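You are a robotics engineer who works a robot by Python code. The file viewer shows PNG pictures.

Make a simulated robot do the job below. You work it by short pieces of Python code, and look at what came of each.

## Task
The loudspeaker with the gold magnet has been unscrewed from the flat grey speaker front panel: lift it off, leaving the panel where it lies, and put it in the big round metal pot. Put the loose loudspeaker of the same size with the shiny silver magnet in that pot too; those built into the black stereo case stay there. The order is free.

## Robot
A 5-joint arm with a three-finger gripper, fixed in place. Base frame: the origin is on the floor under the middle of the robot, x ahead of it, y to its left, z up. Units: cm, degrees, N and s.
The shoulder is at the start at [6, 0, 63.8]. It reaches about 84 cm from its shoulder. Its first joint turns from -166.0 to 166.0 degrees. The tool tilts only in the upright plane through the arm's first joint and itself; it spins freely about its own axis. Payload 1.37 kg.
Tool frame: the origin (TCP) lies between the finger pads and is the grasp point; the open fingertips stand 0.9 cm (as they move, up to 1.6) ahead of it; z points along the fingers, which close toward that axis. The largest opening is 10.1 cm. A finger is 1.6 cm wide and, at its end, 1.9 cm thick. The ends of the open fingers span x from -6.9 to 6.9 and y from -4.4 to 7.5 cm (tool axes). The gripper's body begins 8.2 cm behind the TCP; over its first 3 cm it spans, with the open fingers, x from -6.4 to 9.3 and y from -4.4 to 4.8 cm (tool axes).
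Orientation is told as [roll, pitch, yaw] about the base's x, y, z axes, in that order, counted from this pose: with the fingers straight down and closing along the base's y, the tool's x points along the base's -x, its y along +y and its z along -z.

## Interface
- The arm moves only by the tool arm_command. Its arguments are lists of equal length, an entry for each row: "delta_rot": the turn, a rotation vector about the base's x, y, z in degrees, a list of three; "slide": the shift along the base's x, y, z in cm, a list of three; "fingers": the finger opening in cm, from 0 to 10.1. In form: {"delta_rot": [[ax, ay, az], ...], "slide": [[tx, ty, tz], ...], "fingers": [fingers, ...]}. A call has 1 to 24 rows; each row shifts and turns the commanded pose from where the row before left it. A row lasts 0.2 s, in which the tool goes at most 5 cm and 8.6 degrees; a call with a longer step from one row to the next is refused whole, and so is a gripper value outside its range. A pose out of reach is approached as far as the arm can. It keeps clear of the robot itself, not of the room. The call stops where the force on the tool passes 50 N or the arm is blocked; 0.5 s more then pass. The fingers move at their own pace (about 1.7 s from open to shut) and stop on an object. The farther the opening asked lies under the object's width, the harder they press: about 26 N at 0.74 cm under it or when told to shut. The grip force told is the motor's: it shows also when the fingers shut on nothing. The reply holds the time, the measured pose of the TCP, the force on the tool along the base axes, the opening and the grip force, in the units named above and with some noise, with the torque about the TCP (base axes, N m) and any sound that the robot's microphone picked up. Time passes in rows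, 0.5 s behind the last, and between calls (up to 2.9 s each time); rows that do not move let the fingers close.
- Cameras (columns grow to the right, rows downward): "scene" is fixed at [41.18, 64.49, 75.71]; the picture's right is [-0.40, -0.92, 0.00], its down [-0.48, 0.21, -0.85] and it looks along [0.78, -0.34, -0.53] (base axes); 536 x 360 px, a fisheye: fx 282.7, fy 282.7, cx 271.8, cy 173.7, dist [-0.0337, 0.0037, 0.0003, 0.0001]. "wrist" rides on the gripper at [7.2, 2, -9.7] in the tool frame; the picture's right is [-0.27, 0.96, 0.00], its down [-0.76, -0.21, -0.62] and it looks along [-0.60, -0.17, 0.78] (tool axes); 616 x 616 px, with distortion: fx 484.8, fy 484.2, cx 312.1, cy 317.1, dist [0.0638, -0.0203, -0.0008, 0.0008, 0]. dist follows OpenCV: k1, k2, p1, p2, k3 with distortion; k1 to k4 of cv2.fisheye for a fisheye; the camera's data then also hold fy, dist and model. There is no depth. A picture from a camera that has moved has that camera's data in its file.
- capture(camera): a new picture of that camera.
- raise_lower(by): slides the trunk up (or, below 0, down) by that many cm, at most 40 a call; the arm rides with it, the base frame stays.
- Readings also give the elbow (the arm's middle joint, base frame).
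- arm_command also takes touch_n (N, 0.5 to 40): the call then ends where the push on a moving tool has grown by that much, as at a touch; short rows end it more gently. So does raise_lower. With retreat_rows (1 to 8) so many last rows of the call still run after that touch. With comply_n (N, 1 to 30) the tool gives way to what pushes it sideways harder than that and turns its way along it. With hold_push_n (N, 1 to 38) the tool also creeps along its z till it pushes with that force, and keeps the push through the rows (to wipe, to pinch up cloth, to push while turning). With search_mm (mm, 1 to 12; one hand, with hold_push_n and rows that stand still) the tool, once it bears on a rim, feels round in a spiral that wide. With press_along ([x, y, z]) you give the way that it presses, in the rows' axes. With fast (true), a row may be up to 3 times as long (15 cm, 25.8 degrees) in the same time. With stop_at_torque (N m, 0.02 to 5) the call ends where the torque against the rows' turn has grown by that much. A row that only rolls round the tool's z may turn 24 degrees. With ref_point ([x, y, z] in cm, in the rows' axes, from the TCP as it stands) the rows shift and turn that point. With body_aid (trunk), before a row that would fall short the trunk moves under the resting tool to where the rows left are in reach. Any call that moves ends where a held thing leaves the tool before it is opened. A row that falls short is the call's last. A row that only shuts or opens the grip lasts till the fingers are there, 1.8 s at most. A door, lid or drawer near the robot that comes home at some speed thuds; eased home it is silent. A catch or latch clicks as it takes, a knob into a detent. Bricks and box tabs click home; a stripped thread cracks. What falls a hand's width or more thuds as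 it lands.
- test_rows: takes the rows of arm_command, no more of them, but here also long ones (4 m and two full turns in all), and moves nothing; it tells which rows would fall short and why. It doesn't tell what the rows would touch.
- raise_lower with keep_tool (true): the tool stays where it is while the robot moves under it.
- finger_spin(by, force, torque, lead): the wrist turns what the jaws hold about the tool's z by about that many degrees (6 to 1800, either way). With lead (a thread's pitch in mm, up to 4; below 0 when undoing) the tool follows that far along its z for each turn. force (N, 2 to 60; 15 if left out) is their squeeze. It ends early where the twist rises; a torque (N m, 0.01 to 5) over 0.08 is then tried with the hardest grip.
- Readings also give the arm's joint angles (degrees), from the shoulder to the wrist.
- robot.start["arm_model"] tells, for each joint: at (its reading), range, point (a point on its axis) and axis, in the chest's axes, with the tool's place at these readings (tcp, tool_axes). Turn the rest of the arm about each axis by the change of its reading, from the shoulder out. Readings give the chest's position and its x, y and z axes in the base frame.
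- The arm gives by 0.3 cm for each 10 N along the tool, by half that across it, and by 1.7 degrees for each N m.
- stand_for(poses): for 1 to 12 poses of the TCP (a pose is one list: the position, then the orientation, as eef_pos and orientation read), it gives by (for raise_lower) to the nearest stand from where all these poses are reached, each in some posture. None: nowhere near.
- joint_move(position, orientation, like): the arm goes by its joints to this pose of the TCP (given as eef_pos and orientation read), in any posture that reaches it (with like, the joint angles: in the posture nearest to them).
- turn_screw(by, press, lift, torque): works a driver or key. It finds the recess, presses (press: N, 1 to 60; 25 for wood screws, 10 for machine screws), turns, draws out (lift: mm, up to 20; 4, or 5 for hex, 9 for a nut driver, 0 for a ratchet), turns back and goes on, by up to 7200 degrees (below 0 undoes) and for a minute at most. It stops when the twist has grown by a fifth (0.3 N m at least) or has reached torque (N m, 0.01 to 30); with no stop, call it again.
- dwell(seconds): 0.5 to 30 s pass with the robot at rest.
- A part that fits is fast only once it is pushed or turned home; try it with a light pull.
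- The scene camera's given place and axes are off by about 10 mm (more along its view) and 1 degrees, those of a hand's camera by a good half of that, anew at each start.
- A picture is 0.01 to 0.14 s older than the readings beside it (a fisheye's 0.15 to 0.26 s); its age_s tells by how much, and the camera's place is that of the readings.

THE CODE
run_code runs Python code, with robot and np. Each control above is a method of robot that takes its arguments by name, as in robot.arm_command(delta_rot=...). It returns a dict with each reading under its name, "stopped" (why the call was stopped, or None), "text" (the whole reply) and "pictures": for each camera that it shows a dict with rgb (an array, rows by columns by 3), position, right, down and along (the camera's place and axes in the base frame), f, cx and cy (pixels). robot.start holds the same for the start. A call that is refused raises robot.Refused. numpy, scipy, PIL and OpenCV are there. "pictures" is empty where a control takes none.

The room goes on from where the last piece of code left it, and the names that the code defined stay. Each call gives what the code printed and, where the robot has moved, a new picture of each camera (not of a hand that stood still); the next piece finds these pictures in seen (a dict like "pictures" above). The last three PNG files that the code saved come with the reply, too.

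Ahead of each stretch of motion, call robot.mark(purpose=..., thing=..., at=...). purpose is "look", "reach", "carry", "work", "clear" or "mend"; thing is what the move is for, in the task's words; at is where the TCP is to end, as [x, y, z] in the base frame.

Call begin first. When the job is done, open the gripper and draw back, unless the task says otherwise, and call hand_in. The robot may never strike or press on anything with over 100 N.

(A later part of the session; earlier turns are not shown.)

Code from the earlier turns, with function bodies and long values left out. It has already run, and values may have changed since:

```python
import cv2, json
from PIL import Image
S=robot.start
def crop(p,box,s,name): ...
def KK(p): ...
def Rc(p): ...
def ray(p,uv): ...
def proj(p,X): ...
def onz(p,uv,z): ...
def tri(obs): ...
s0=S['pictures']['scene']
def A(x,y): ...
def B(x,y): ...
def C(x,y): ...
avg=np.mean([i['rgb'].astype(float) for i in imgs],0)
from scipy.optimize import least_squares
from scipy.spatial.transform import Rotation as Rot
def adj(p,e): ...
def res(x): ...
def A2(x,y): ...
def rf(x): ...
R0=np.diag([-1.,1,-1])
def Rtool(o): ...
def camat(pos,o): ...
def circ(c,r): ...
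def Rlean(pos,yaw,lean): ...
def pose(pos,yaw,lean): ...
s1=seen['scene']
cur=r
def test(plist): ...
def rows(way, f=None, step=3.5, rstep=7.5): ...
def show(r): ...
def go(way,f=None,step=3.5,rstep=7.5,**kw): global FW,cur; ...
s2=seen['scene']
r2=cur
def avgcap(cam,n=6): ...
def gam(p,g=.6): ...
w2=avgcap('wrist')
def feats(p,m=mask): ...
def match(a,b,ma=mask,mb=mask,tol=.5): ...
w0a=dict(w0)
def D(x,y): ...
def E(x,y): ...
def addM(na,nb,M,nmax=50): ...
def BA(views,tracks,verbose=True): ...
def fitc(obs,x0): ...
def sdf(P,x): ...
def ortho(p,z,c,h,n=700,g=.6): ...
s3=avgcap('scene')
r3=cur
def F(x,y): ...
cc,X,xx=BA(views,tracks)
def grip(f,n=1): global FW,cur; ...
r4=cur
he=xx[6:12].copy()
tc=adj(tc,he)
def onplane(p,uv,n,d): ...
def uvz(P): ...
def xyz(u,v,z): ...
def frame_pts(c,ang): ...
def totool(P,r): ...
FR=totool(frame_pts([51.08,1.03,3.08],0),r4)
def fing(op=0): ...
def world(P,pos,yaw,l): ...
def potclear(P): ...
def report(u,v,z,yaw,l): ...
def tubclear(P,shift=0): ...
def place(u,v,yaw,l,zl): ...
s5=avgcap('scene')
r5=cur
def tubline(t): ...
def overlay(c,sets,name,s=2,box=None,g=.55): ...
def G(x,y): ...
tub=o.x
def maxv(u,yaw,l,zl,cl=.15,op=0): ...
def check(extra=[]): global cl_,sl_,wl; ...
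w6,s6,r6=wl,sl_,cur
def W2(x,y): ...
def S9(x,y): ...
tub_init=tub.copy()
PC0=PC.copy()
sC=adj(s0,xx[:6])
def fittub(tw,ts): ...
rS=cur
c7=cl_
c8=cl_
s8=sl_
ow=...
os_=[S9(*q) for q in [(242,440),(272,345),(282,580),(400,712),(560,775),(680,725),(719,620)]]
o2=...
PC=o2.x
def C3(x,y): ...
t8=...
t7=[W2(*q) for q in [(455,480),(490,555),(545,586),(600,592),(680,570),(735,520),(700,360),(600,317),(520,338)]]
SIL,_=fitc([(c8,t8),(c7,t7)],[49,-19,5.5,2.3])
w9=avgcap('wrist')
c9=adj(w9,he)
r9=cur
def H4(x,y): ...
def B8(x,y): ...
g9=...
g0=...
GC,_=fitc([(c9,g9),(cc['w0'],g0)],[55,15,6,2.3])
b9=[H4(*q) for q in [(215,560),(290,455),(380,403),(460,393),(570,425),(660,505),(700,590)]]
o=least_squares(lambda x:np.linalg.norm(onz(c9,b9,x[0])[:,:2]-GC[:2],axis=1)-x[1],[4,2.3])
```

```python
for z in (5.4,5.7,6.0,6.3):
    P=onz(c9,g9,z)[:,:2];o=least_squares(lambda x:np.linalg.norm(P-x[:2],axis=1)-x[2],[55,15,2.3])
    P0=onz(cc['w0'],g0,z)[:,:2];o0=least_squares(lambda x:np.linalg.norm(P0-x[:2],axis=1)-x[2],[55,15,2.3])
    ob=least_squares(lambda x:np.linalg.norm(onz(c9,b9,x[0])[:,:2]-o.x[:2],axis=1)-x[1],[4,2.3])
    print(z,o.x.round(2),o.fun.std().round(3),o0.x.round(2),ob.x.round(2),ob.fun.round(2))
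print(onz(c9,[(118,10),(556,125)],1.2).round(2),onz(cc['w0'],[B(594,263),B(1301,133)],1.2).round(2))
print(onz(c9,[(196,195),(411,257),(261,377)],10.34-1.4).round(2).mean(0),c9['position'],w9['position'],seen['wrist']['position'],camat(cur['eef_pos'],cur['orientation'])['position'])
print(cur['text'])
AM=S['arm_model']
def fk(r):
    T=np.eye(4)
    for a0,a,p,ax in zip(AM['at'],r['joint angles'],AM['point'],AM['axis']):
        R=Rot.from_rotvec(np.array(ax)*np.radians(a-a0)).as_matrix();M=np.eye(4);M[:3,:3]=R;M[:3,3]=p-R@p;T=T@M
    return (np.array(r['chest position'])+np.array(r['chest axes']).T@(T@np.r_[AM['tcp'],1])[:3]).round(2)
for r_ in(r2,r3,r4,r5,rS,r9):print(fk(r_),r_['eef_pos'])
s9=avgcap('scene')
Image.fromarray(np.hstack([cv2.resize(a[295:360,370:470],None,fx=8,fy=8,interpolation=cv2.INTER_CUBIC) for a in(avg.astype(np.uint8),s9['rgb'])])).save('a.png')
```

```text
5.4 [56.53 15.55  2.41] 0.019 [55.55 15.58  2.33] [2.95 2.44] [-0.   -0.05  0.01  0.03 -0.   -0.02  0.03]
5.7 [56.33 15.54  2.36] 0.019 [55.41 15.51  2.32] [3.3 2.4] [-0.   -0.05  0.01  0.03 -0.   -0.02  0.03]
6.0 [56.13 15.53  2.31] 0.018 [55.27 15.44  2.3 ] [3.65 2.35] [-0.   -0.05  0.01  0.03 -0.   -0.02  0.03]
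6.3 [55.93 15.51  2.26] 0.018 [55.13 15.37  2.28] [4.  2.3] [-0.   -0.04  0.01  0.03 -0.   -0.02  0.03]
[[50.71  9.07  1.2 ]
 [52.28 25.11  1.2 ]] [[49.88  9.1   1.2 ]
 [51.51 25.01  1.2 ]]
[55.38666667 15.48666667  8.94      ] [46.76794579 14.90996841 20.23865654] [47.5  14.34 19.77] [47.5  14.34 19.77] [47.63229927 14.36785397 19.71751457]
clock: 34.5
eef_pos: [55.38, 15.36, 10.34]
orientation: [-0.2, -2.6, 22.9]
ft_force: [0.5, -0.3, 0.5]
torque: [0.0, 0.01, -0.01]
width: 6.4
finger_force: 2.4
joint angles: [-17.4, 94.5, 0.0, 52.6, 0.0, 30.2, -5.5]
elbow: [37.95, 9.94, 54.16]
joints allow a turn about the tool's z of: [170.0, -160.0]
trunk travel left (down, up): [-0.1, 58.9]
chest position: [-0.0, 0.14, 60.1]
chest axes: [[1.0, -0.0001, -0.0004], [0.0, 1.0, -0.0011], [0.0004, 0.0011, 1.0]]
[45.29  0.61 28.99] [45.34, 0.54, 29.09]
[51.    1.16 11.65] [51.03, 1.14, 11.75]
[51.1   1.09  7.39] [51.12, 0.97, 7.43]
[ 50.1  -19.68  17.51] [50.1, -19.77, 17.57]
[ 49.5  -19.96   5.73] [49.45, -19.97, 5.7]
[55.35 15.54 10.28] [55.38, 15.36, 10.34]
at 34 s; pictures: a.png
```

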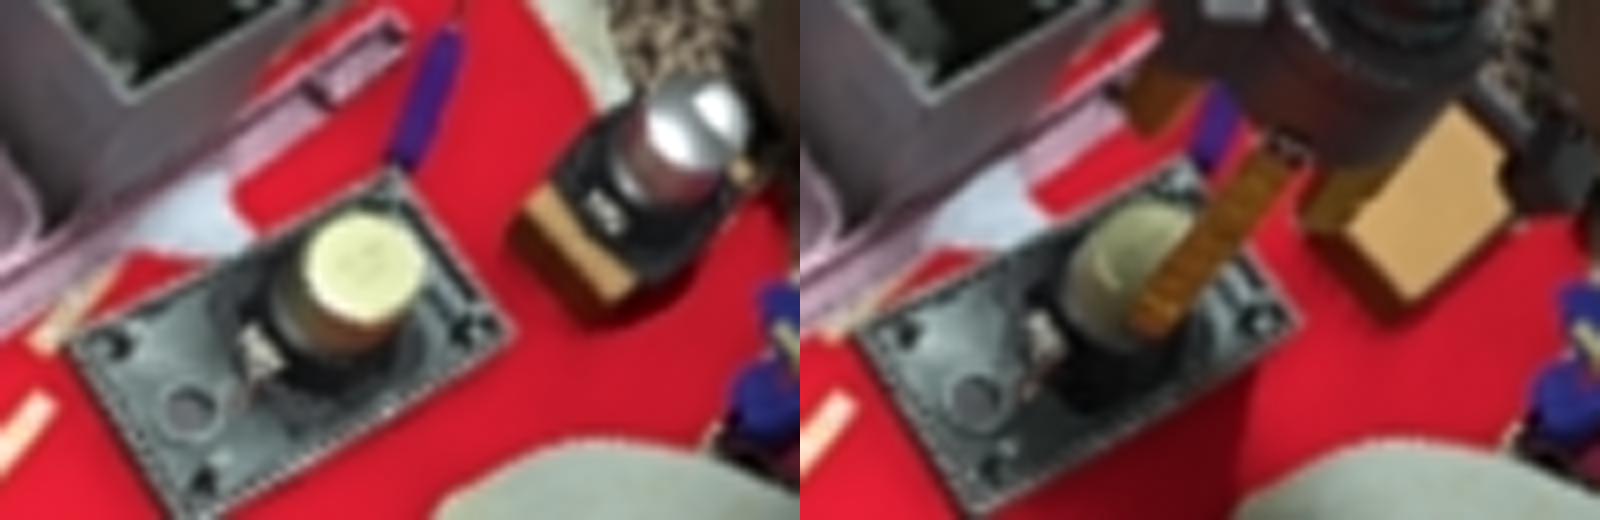

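```python
way=[([55.85,15.5,8],23.5,3.2),([56.05,15.53,5.6],23.5,3.2)]
t=robot.test_rows(**rows(way,step=1.3))['text'];print(t)
if 'every' in t: go(way,step=1.3,touch_n=6)
w10=avgcap('wrist');c10=adj(w10,he)
overlay(c10,[(circ((56.1,15.53,6.05),2.3),(0,255,0))],'a.png',s=3,box=(130,80,480,430),g=.7)
```

```text
every row is in reach
{'stopped': None, 'eef_pos': [55.87, 15.72, 5.67], 'orientation': [-0.5, -3.3, 23.3], 'ft_force': [-0.3, 0.0, -1.2], 'torque': [-0.01, 0.0, -0.02], 'width': 6.4, 'finger_force': 2.3, 'joint angles': [-17.4, 106.9, 0.0, 33.0, 0.0, 36.7, -6.0]} []
at 37 s; pictures: scene, wrist, a.png
```

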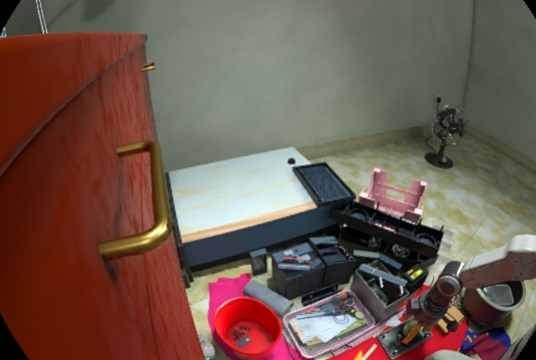

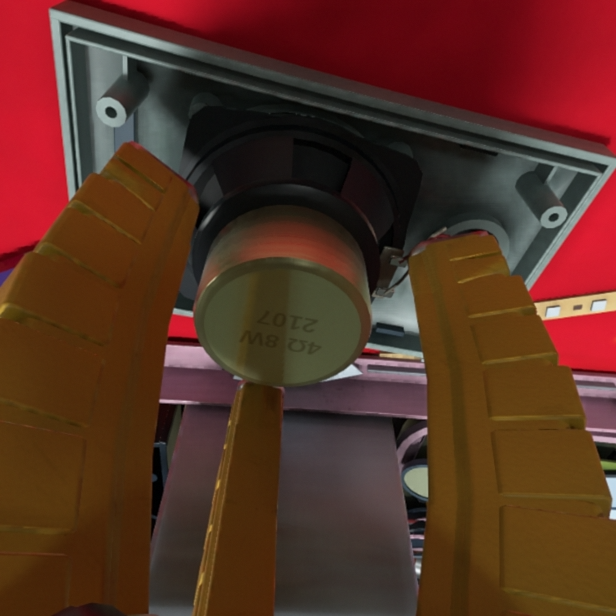

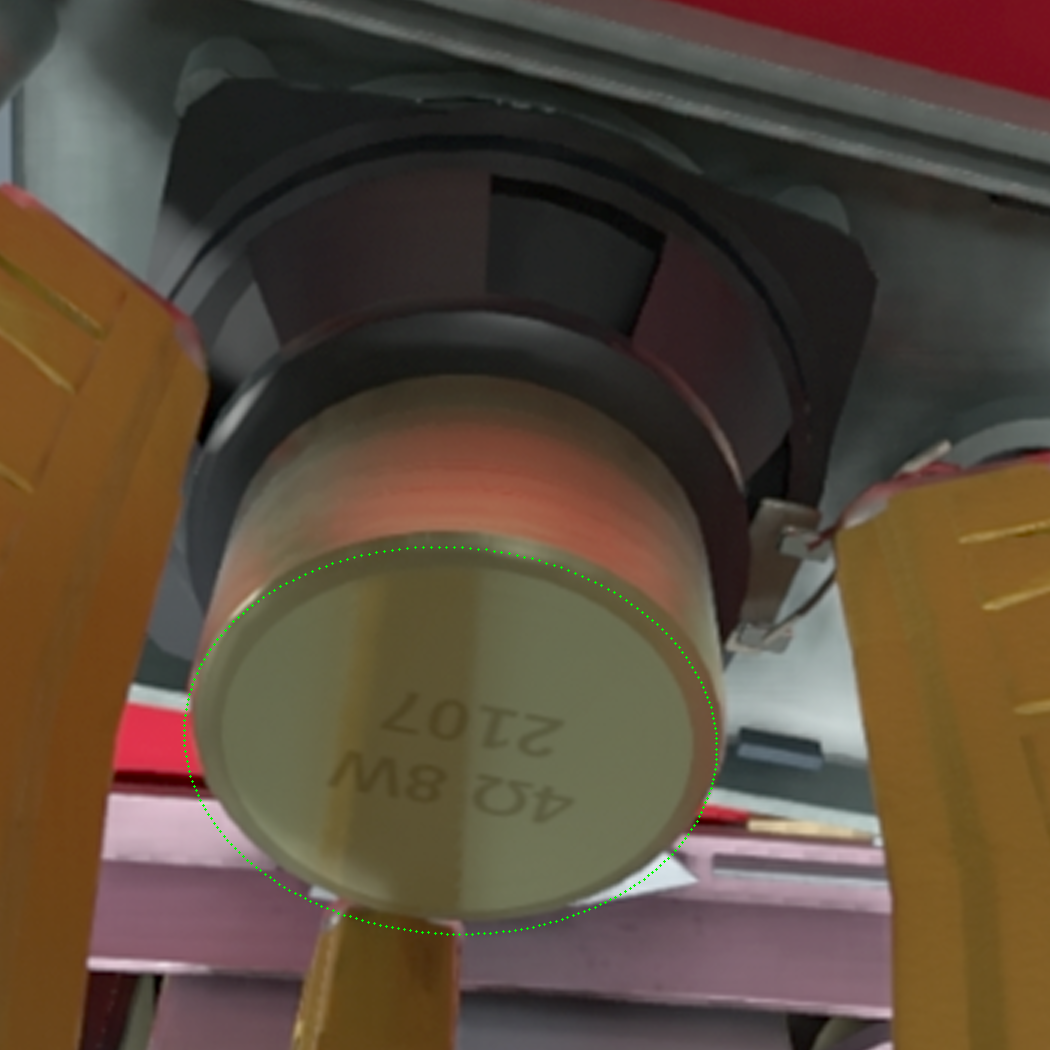

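```python
grip(3.6,2)
r11=cur;w11=avgcap('wrist');c11=adj(w11,he)
if 3.7<cur['width']<4.3:
    robot.mark(purpose='carry',thing='loudspeaker with the gold magnet',at=[49.4,-19.7,10.4])
    go([([55.85,15.55,7.5],23.3,3),([55.7,15.4,10.5],23,2.5)],step=1.0,touch_n=8)
```

```text
{'stopped': None, 'eef_pos': [55.86, 15.6, 5.77], 'orientation': [-0.3, -3.1, 23.9], 'ft_force': [0.4, 0.4, 1.7], 'torque': [0.02, 0.1, 0.02], 'width': 4.08, 'finger_force': 25.6, 'joint angles': [-17.4, 107.2, 0.0, 32.0, 0.0, 37.7, -6.4]} []
{'stopped': None, 'eef_pos': [55.78, 15.44, 10.47], 'orientation': [-0.3, -2.9, 22.9], 'ft_force': [-0.2, -0.7, -2.0], 'torque': [0.01, 0.0, 0.01], 'width': 4.04, 'finger_force': 24.3, 'joint angles': [-17.2, 94.9, 0.0, 51.0, 0.0, 31.2, -5.6]} []
at 41 s; pictures: scene, wrist
```

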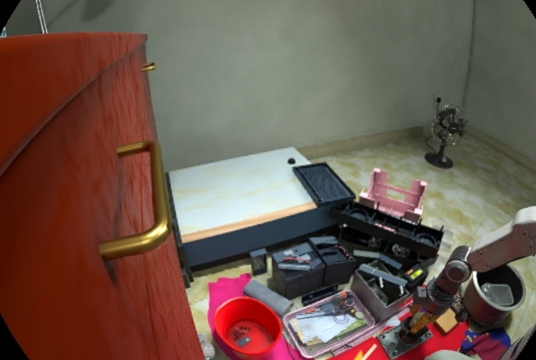

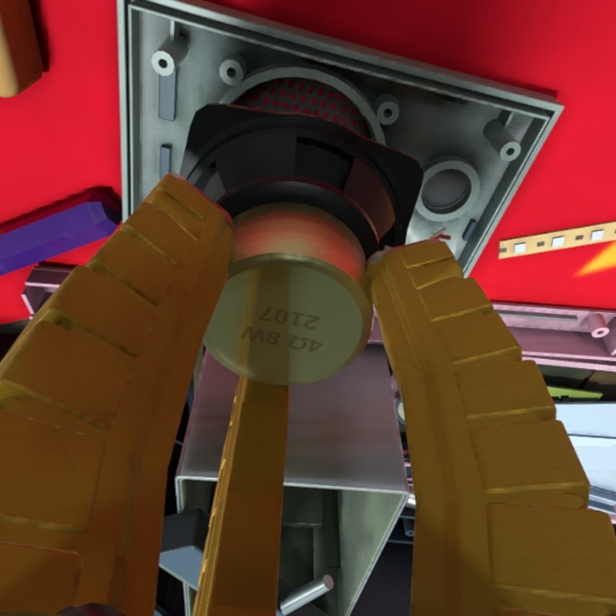

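```python
w12=avgcap('wrist');c12=adj(w12,he);print('panel corner',onz(c12,(565,106),1.2).round(2))
a=onplane(tc,[(198,106),(428,170)],[0,0,1],4.2);b=onplane(tc,[(192,102),(425,160)],[0,0,1],4.2);print(a.round(2),b.round(2))
FRs=FR.copy();FR=FR+(b-a).mean(0)
ta=tub[3];U=np.array([np.cos(ta),np.sin(ta),0]);V=np.array([np.sin(ta),-np.cos(ta),0]);PR=9.9;TZ=10.0
print(uvz(SIL[:3]),uvz(tub[:3]))
ent=[]
for u,yaw,l,zl,c in[(-.2,-11,13,9.4,.25),(-.3,-10.5,9,8.3,.35)]:
    v,z,tcl=maxv(u,yaw,l,zl,c);print(tcl,end=' ');report(u,v,z,yaw,l);ent.append((u,v,z,yaw,l))
report(-.35,4.65,10.4,-10,0)
way=[([54.5,9,17],17,3),([52,-4,20.3],4,6),([49.9,-15.5,19.7],-8,11),(xyz(ent[0][0],ent[0][1],16.2),-11,13)]
R=rows(way,step=3.4);print(len(R['slide']),robot.test_rows(**R)['text'])
p=np.array(cur['eef_pos']);Rm=Rot.from_euler('xyz',cur['orientation'],degrees=True);cl=[]
for d,s in zip(R['delta_rot'],R['slide']):
    p=p+s;Rm=Rot.from_rotvec(np.radians(d))*Rm;f=p+np.r_[FR,fing()]@(Rm.as_matrix()@R0).T
    rr=np.linalg.norm(f[:,:2]-PC,axis=1);cl.append(np.hypot(np.maximum(abs(rr-11)-.85,0),np.maximum(f[:,2]-13,0)).min())
print(np.round(cl,1))
if min(cl[:-2])>1.2 and min(cl)>.3:
    go(way,step=3.4);check()
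```

```text
panel corner [52.17 24.99  1.2 ]
[[ 4.64 -1.28  4.2 ]
 [ 1.14  4.7   4.2 ]] [[ 4.78 -1.4   4.2 ]
 [ 1.47  4.65  4.2 ]]
[-0.46955011  3.72162159  5.92      ] [-0.08096944 -2.60714404  9.70918623]
0.47 (-0.2, 4.93, 14.64, -11, 13) pot 0.26 1.19 inner [[3.1, 2.3, 9.8], [-0.1, 2.1, 9.6], [-3.2, 2.2, 9.4]] tab [ 0.1  1.8 10.8] tips [[3.2, 2.6, 12.7], [-3.3, 2.5, 12.3]]
0.19 (-0.3, 4.99, 13.29, -10.5, 9) pot 0.36 0.47 inner [[2.8, 2.0, 8.5], [-0.3, 1.8, 8.4], [-3.4, 1.9, 8.3]] tab [-0.1  1.6  9.6] tips [[3.0, 2.5, 11.5], [-3.4, 2.4, 11.2]]
(-0.35, 4.65, 10.4, -10, 0) pot 1.15 0.39 inner [[2.6, 1.0, 6.0], [-0.6, 0.8, 6.0], [-3.7, 0.9, 6.1]] tab [-0.4  0.8  7.3] tips [[2.9, 1.9, 8.8], [-3.6, 1.8, 8.8]]
12 every row is in reach
[14.9 13.  10.7  7.7  4.9  2.8  2.5  2.4  2.4  3.4  2.7  0.5]
{'stopped': None, 'eef_pos': [49.93, -19.92, 15.93], 'orientation': [-3.0, -12.5, -10.8], 'ft_force': [-0.7, -0.2, -1.4], 'torque': [0.01, 0.01, -0.03], 'width': 4.04, 'finger_force': 24.6, 'joint angles': [24.4, 78.0, 0.0, 89.1, 0.0, 0.0, -13.3]} []
tcp uvz [-0.14  4.9  15.93] pot 0.32 tub 0.85 [[3.3, 2.4, 11.1], [-0.0, 2.1, 10.9], [-3.3, 2.3, 10.7], [-3.5, 8.8, 12.1], [-0.2, 9.2, 12.4], [3.1, 8.9, 12.5]]
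at 44 s; pictures: scene, wrist, a.png, b.png
```

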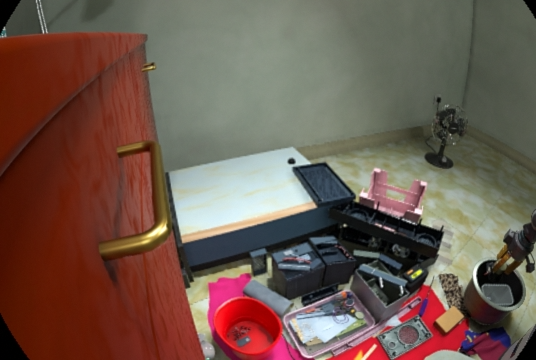

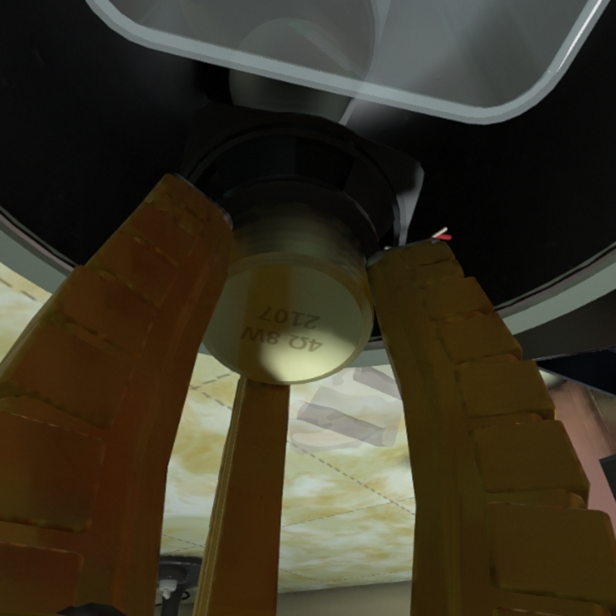

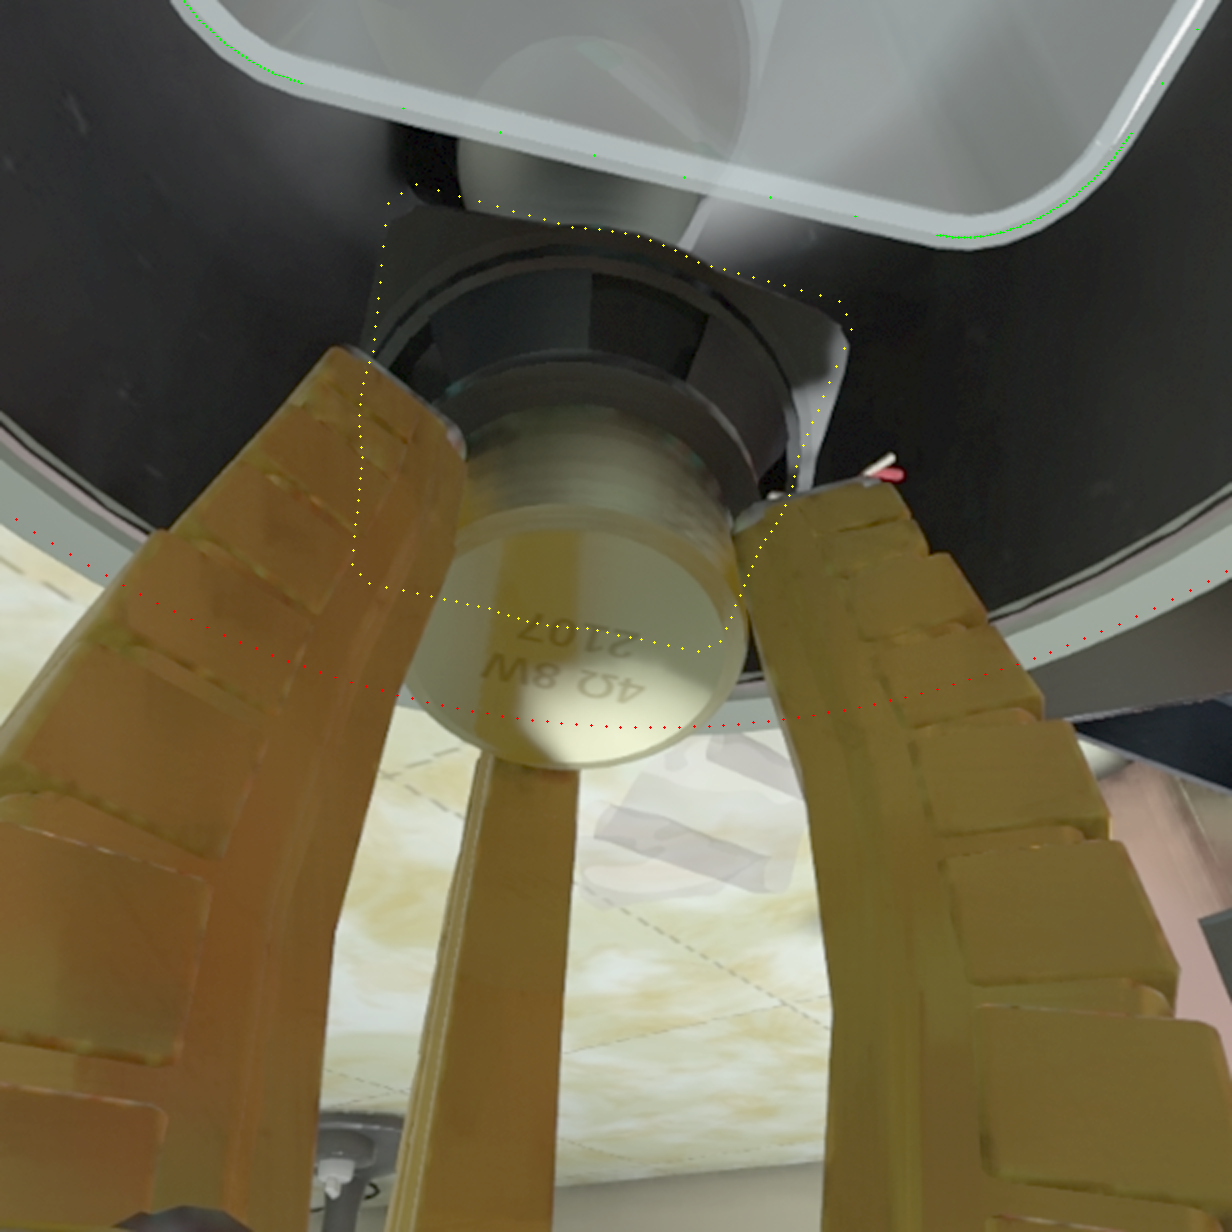

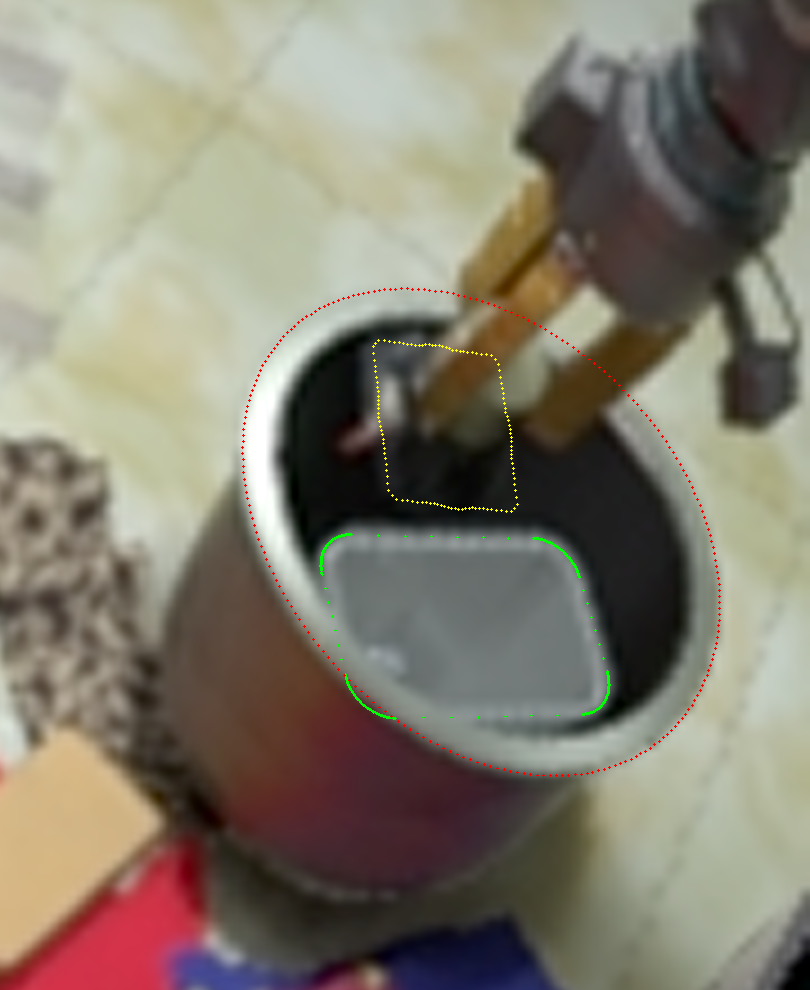

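```python
pl=ent+[(-.35,4.9,12.1,-10,4),(-.4,4.6,11.2,-10,2),(-.4,4.55,9.5,-10,2)]
for q in pl:report(*q)
go([(xyz(*q[:3]),q[3],q[4]) for q in pl],step=.35,rstep=2.5,touch_n=2.5)
check()
```

```text
(-0.2, 4.93, 14.64, -11, 13) pot 0.26 1.19 inner [[3.1, 2.3, 9.8], [-0.1, 2.1, 9.6], [-3.2, 2.2, 9.4]] tab [ 0.1  1.8 10.8] tips [[3.2, 2.6, 12.7], [-3.3, 2.5, 12.3]]
(-0.3, 4.99, 13.29, -10.5, 9) pot 0.36 0.47 inner [[2.8, 2.0, 8.5], [-0.3, 1.8, 8.4], [-3.4, 1.9, 8.3]] tab [-0.1  1.6  9.6] tips [[3.0, 2.5, 11.5], [-3.4, 2.4, 11.2]]
(-0.35, 4.9, 12.1, -10, 4) pot 0.69 0.42 inner [[2.7, 1.5, 7.6], [-0.5, 1.4, 7.5], [-3.6, 1.5, 7.5]] tab [-0.3  1.2  8.7] tips [[2.9, 2.2, 10.4], [-3.5, 2.2, 10.3]]
(-0.4, 4.6, 11.2, -10, 2) pot 1.06 0.52 inner [[2.6, 1.1, 6.7], [-0.6, 0.9, 6.7], [-3.7, 1.0, 6.7]] tab [-0.4  0.8  7.9] tips [[2.9, 1.9, 9.6], [-3.6, 1.8, 9.5]]
(-0.4, 4.55, 9.5, -10, 2) pot 1.1 0.55 inner [[2.6, 1.0, 5.0], [-0.6, 0.9, 5.0], [-3.7, 1.0, 5.0]] tab [-0.4  0.8  6.2] tips [[2.9, 1.8, 7.9], [-3.6, 1.8, 7.8]]
{'stopped': "stopped in row 19: the force on the tool changed by as much as was asked; the commanded pose now lies on the row's line, as far along as the tool got", 'eef_pos': [49.61, -19.82, 10.12], 'orientation': [-0.6, -2.2, -10.2], 'ft_force': [0.1, 0.1, -0.8], 'torque': [0.0, -0.03, 0.03], 'width': 3.99, 'finger_force': 25.0, 'joint angles': [24.6, 90.0, 0.0, 67.9, 0.0, 19.8, -14.3]} []
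tcp uvz [-0.27  4.59 10.12] pot 1.11 tub -0.73 [[2.9, 1.3, 5.7], [-0.4, 0.9, 5.6], [-3.8, 1.2, 5.6], [-3.8, 7.8, 5.9], [-0.5, 8.2, 5.9], [2.8, 7.9, 5.9]]
at 48 s; pictures: scene, wrist, a.png, b.png
```

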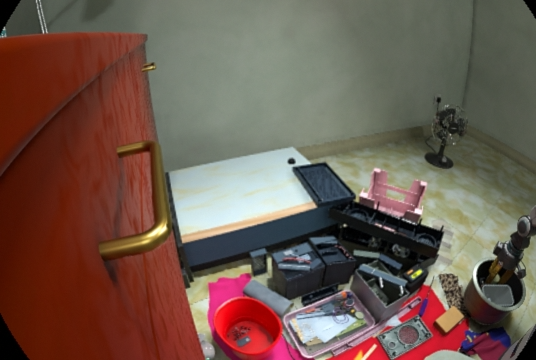

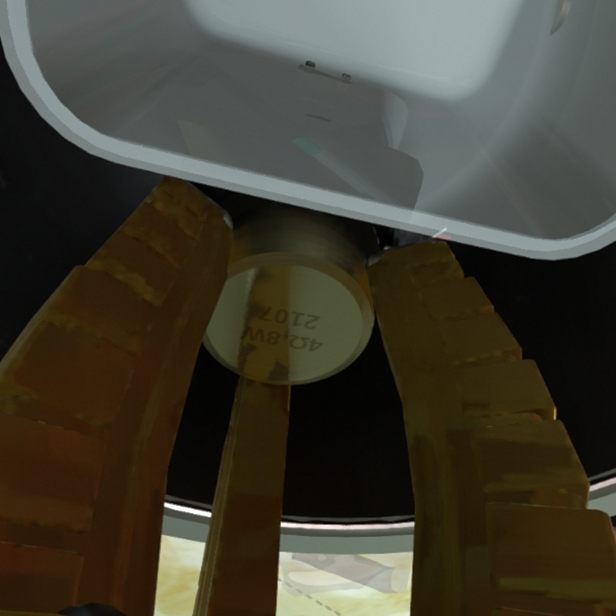

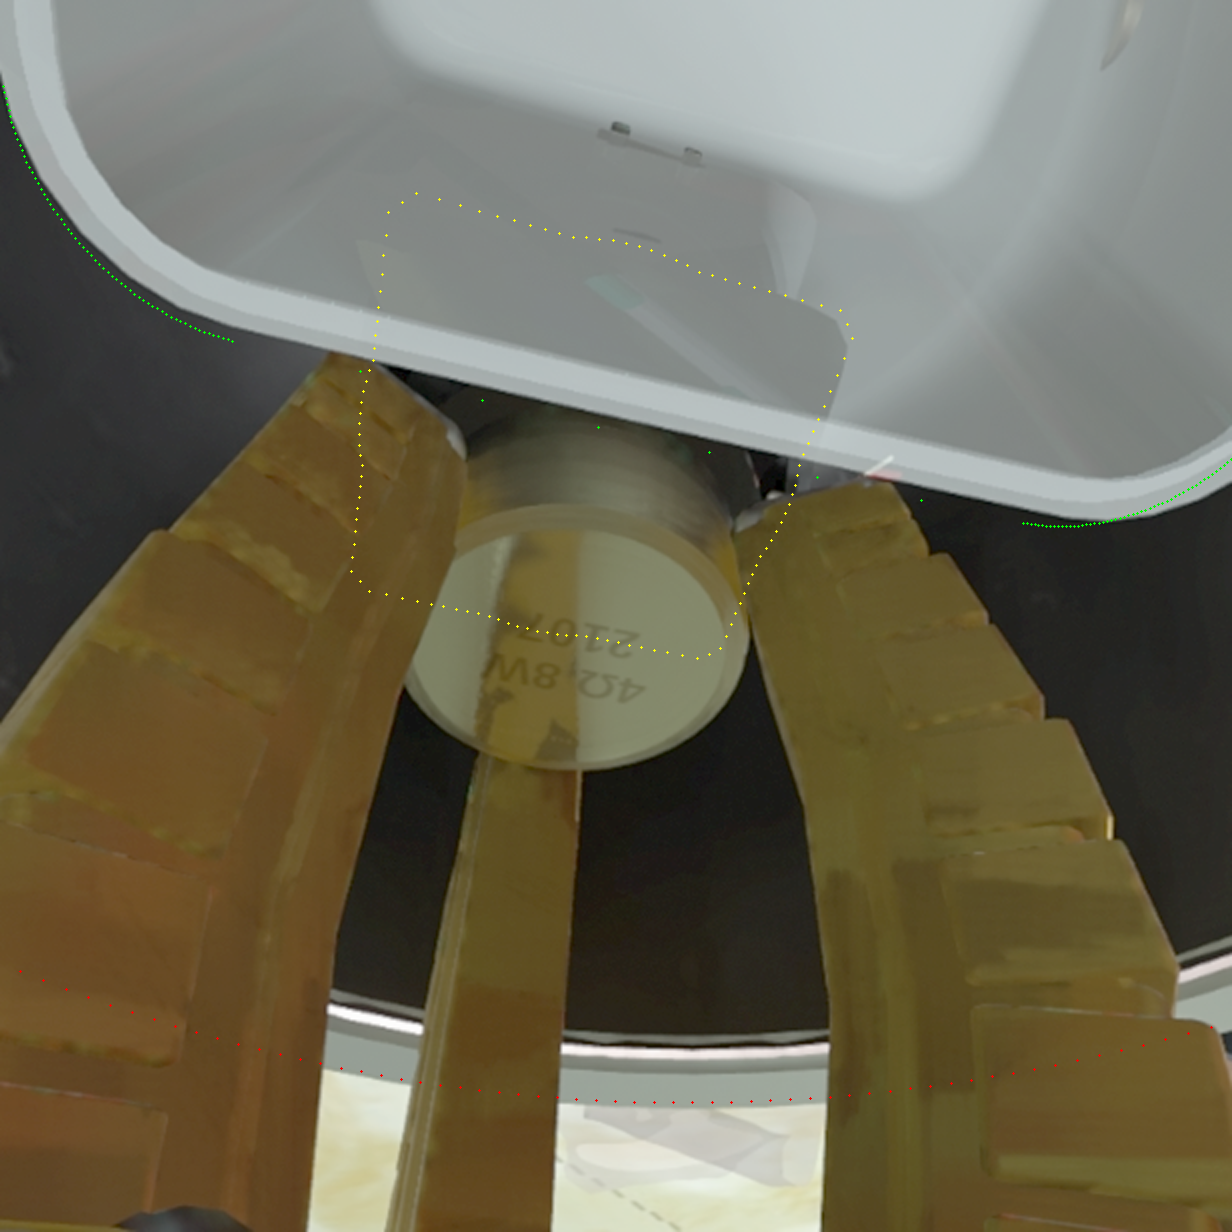

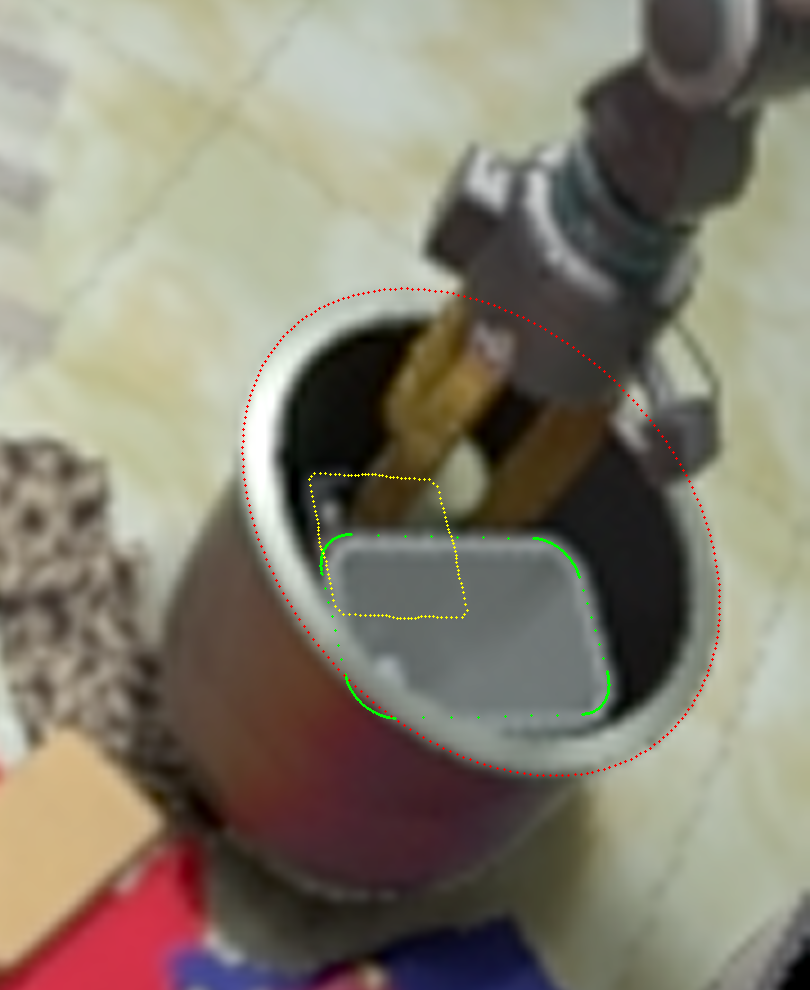

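```python
robot.mark(purpose='clear',thing='loudspeaker with the gold magnet',at=[45,-13,30])
grip(5.4,2)
```

```text
{'stopped': None, 'eef_pos': [49.62, -19.82, 10.1], 'orientation': [-0.6, -2.2, -10.2], 'ft_force': [-0.3, 0.9, 0.4], 'torque': [0.01, -0.03, -0.02], 'width': 5.33, 'finger_force': 2.7, 'joint angles': [24.6, 90.1, 0.0, 67.8, 0.0, 19.8, -14.3]} []
at 49 s; pictures: scene, wrist
```

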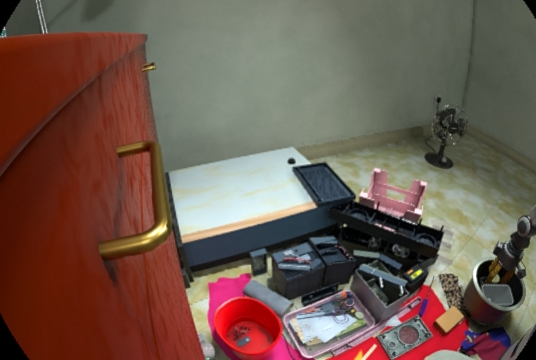

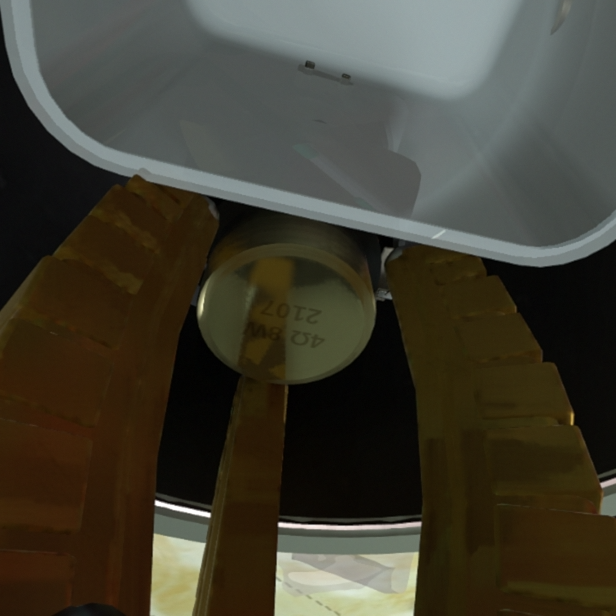

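```python
way=[([49.6,-19.8,13],-10,2),([49.4,-19.7,17],-10,1.5),([46,-18.5,24],-10,0.5),([41,-15.5,30],-10,0)]
R=rows(way,step=2.2)
zz=cur['eef_pos'][2]+np.cumsum(np.array(R['slide'])[:,2])
R['fingers']=[5.4 if z<19 else 10.1 for z in zz]
cur=robot.arm_command(**R);FW=10.1;show(cur);print(cur['text'])
```

```text
{'stopped': None, 'eef_pos': [40.66, -15.6, 30.07], 'orientation': [0.0, 0.0, -9.6], 'ft_force': [-0.3, 0.4, 0.7], 'torque': [0.0, 0.01, -0.01], 'width': 9.86, 'finger_force': 0.1, 'joint angles': [24.1, 51.7, 0.0, 114.9, 0.0, 13.5, -14.4]} []
clock: 51.8
eef_pos: [40.66, -15.6, 30.07]
orientation: [0.0, 0.0, -9.6]
ft_force: [-0.3, 0.4, 0.7]
torque: [0.0, 0.01, -0.01]
width: 9.86
finger_force: 0.1
joint angles: [24.1, 51.7, 0.0, 114.9, 0.0, 13.5, -14.4]
elbow: [32.44, -11.55, 78.33]
joints allow a turn about the tool's z of: [180.0, -150.0]
trunk travel left (down, up): [-0.1, 58.9]
chest position: [-0.02, 0.08, 60.1]
chest axes: [[1.0, 0.0, 0.0], [0.0, 1.0, -0.0002], [0.0, 0.0002, 1.0]]
at 52 s; pictures: scene, wrist
```

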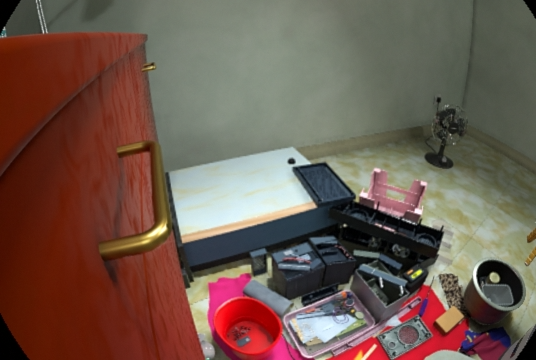

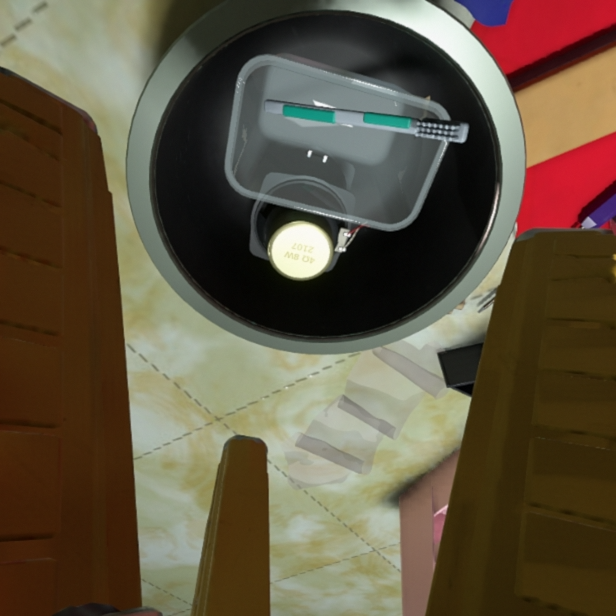

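```python
wl=avgcap('wrist');sl_=avgcap('scene',10);cl_=adj(wl,he)
overlay(cl_,[(tubline(tub_init),(0,255,0)),(circ(np.r_[PC0,12.85],11.76),(255,0,0)),(np.linspace([49.18,-11.04,10.76],[44.57,-16.48,5.63],20),(255,255,0))],'a.png',s=2,box=(0,0,616,480))
Image.fromarray(np.vstack([cv2.resize(a[220:360,320:536],None,fx=5,fy=5,interpolation=cv2.INTER_CUBIC) for a in(avg.astype(np.uint8),sl_['rgb'])])).save('b.png')
```

```text
at 52 s; pictures: a.png, b.png
```

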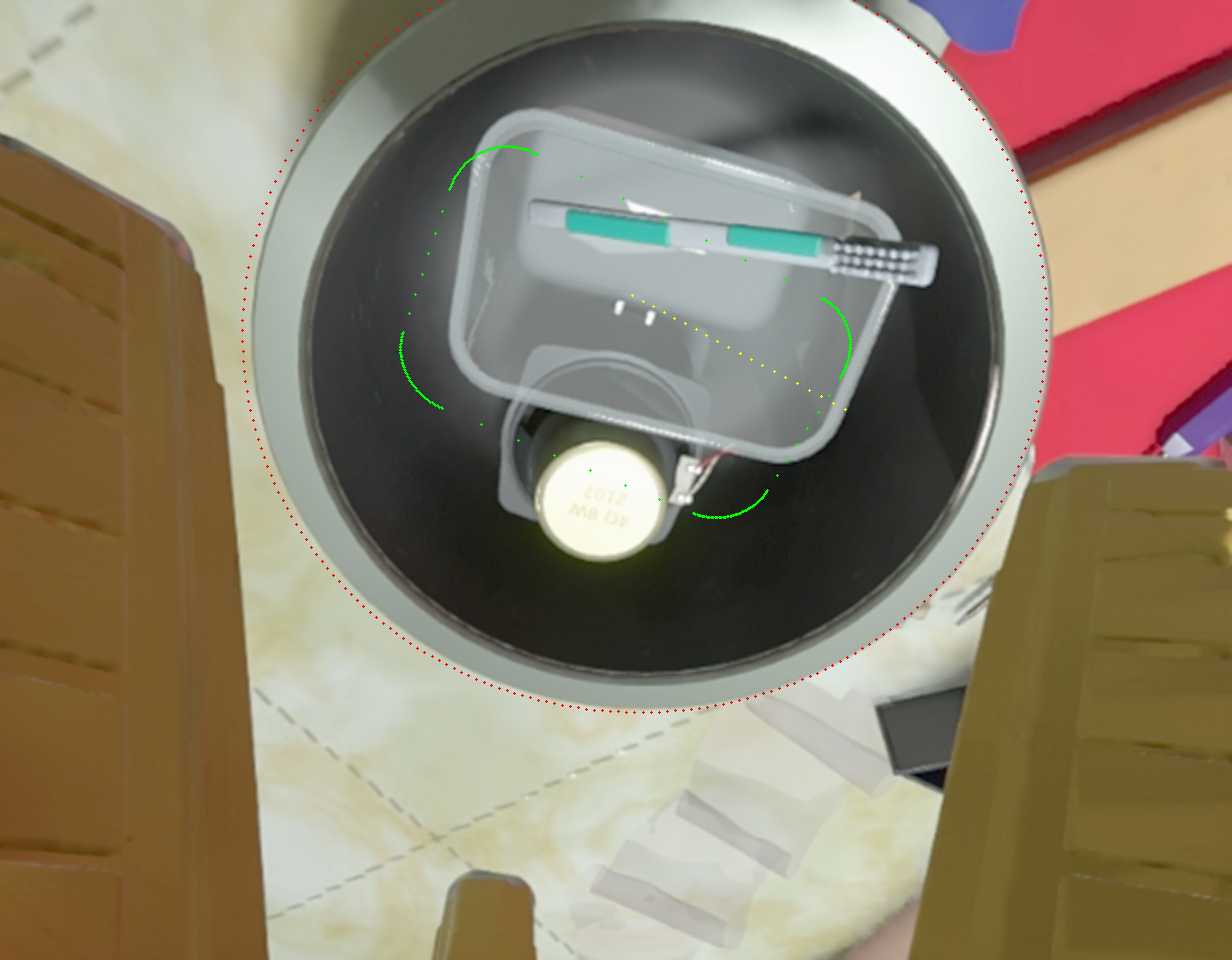

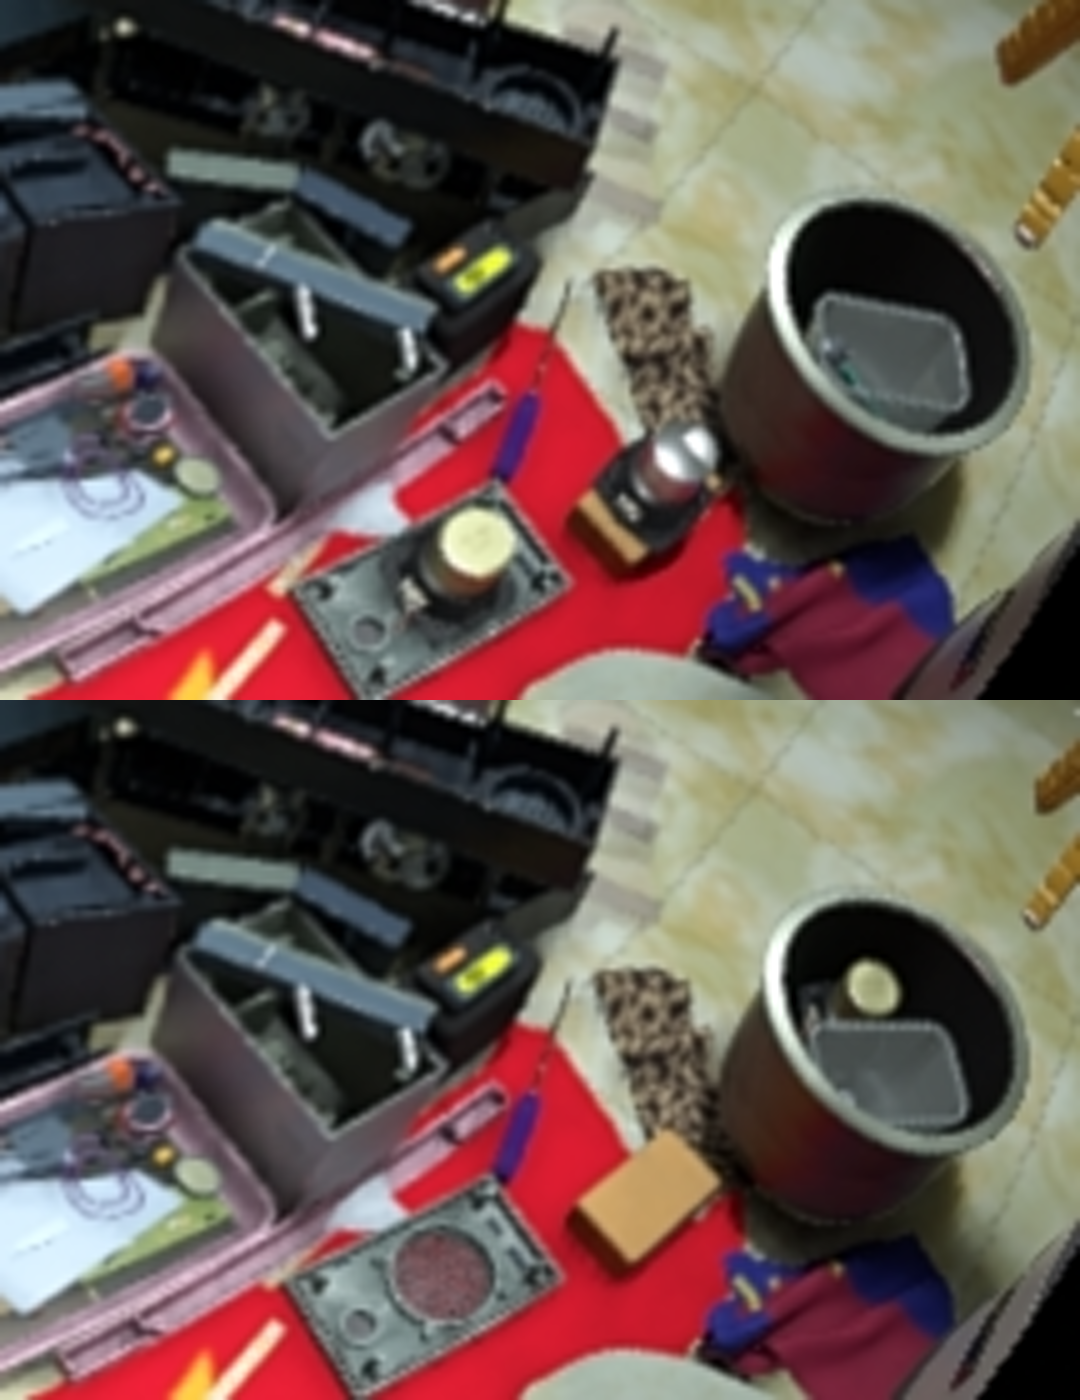

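```python
def up(a): return cv2.resize(a[300:360,365:445],None,fx=8,fy=8,interpolation=cv2.INTER_CUBIC)
T=up(avg.astype(np.uint8))[290:440,130:260]
for n,s in [('start',s0),('trunk',s1),('mid',s2),('over silver',s3),('over pot',s5),('s6',s6),('silver placed',s8),('over gold',s9),('end',sl_)]:
    m=cv2.matchTemplate(up(s['rgb']),T,cv2.TM_CCOEFF_NORMED);_,v,_,l=cv2.minMaxLoc(m);d=(np.array(l)-[130,290])/8
    print(n,round(v,2),(onz(sC,np.array([389,345])+d,1)-onz(sC,[389,345],1)).round(2))
hd,e=tri([(cl_,W2(925,265)),(sC,(320+845/5-.5,220+(1098-700)/5-.5))]);print('brush head',hd,e)
h=onz(cl_,W2(925,265),10.76);g=onz(cl_,W2(668,234),5.63);h0=np.array([49.18,-11.04,10.76]);g0_=np.array([44.57,-16.48,5.63])
print(np.linalg.norm(h-h0),np.linalg.norm(g-g0_),np.linalg.norm(h-g),np.linalg.norm(h0-g0_),np.degrees(np.arccos((h-g)@(h0-g0_)/np.linalg.norm(h-g)/np.linalg.norm(h0-g0_))))
print('gold top',tri([(cl_,W2(602,500)),(sC,(320+874/5-.5,220+(985-700)/5-.5))]))
fittub([W2(*q) for q in [(448,335),(470,170),(530,108),(700,155),(870,203),(902,260),(840,420),(790,463),(640,430),(490,393)]],[S9(*q) for q in [(350,527),(545,532)]])
```

```text
start 1.0 [0. 0. 0.]
trunk 1.0 [0. 0. 0.]
mid 1.0 [0. 0. 0.]
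over silver 1.0 [0. 0. 0.]
over pot 1.0 [0. 0. 0.]
s6 1.0 [0. 0. 0.]
silver placed 0.97 [0.6  0.04 0.  ]
over gold 0.87 [0.7  0.11 0.  ]
end 0.94 [0.62 0.08 0.  ]
brush head [45.39 -7.8  11.75] [0.01, 0.01]
4.7855210854578845 2.3615542847362057 8.965319319509982 8.784224496220483 16.109822772550746
gold top (array([ 49.45, -19.92,  10.1 ]), [0.22, 0.22])
[ 44.04 -15.     0.88   0.21] 50.176726625199116 [-0.15 -0.11  0.    0.05  0.09 -0.17 -0.1  -0.01 -0.05 -0.03  0.17  0.2 ]
[ 44.11 -15.03   0.88   0.  ] 50.246566350150545 [-0.11 -0.08  0.05  0.08  0.12 -0.11 -0.05  0.03 -0.03 -0.01  0.22  0.27]
uv [-0.09 -2.7   9.71] moved 2.08 10.3 max r [8.79 8.92 6.8  8.29]
at 52 s; pictures: none, as the robot has not moved
```

```python
crop(gam(wl,.8),(250,80,490,165),6,'a.png')
crop(gam(w2,.8),(215,270,335,325),12,'b.png')
crop(gam(w0a,.8),(85,115,200,220),9,'c.png')
```

```text
at 52 s; pictures: a.png, b.png, c.png
```

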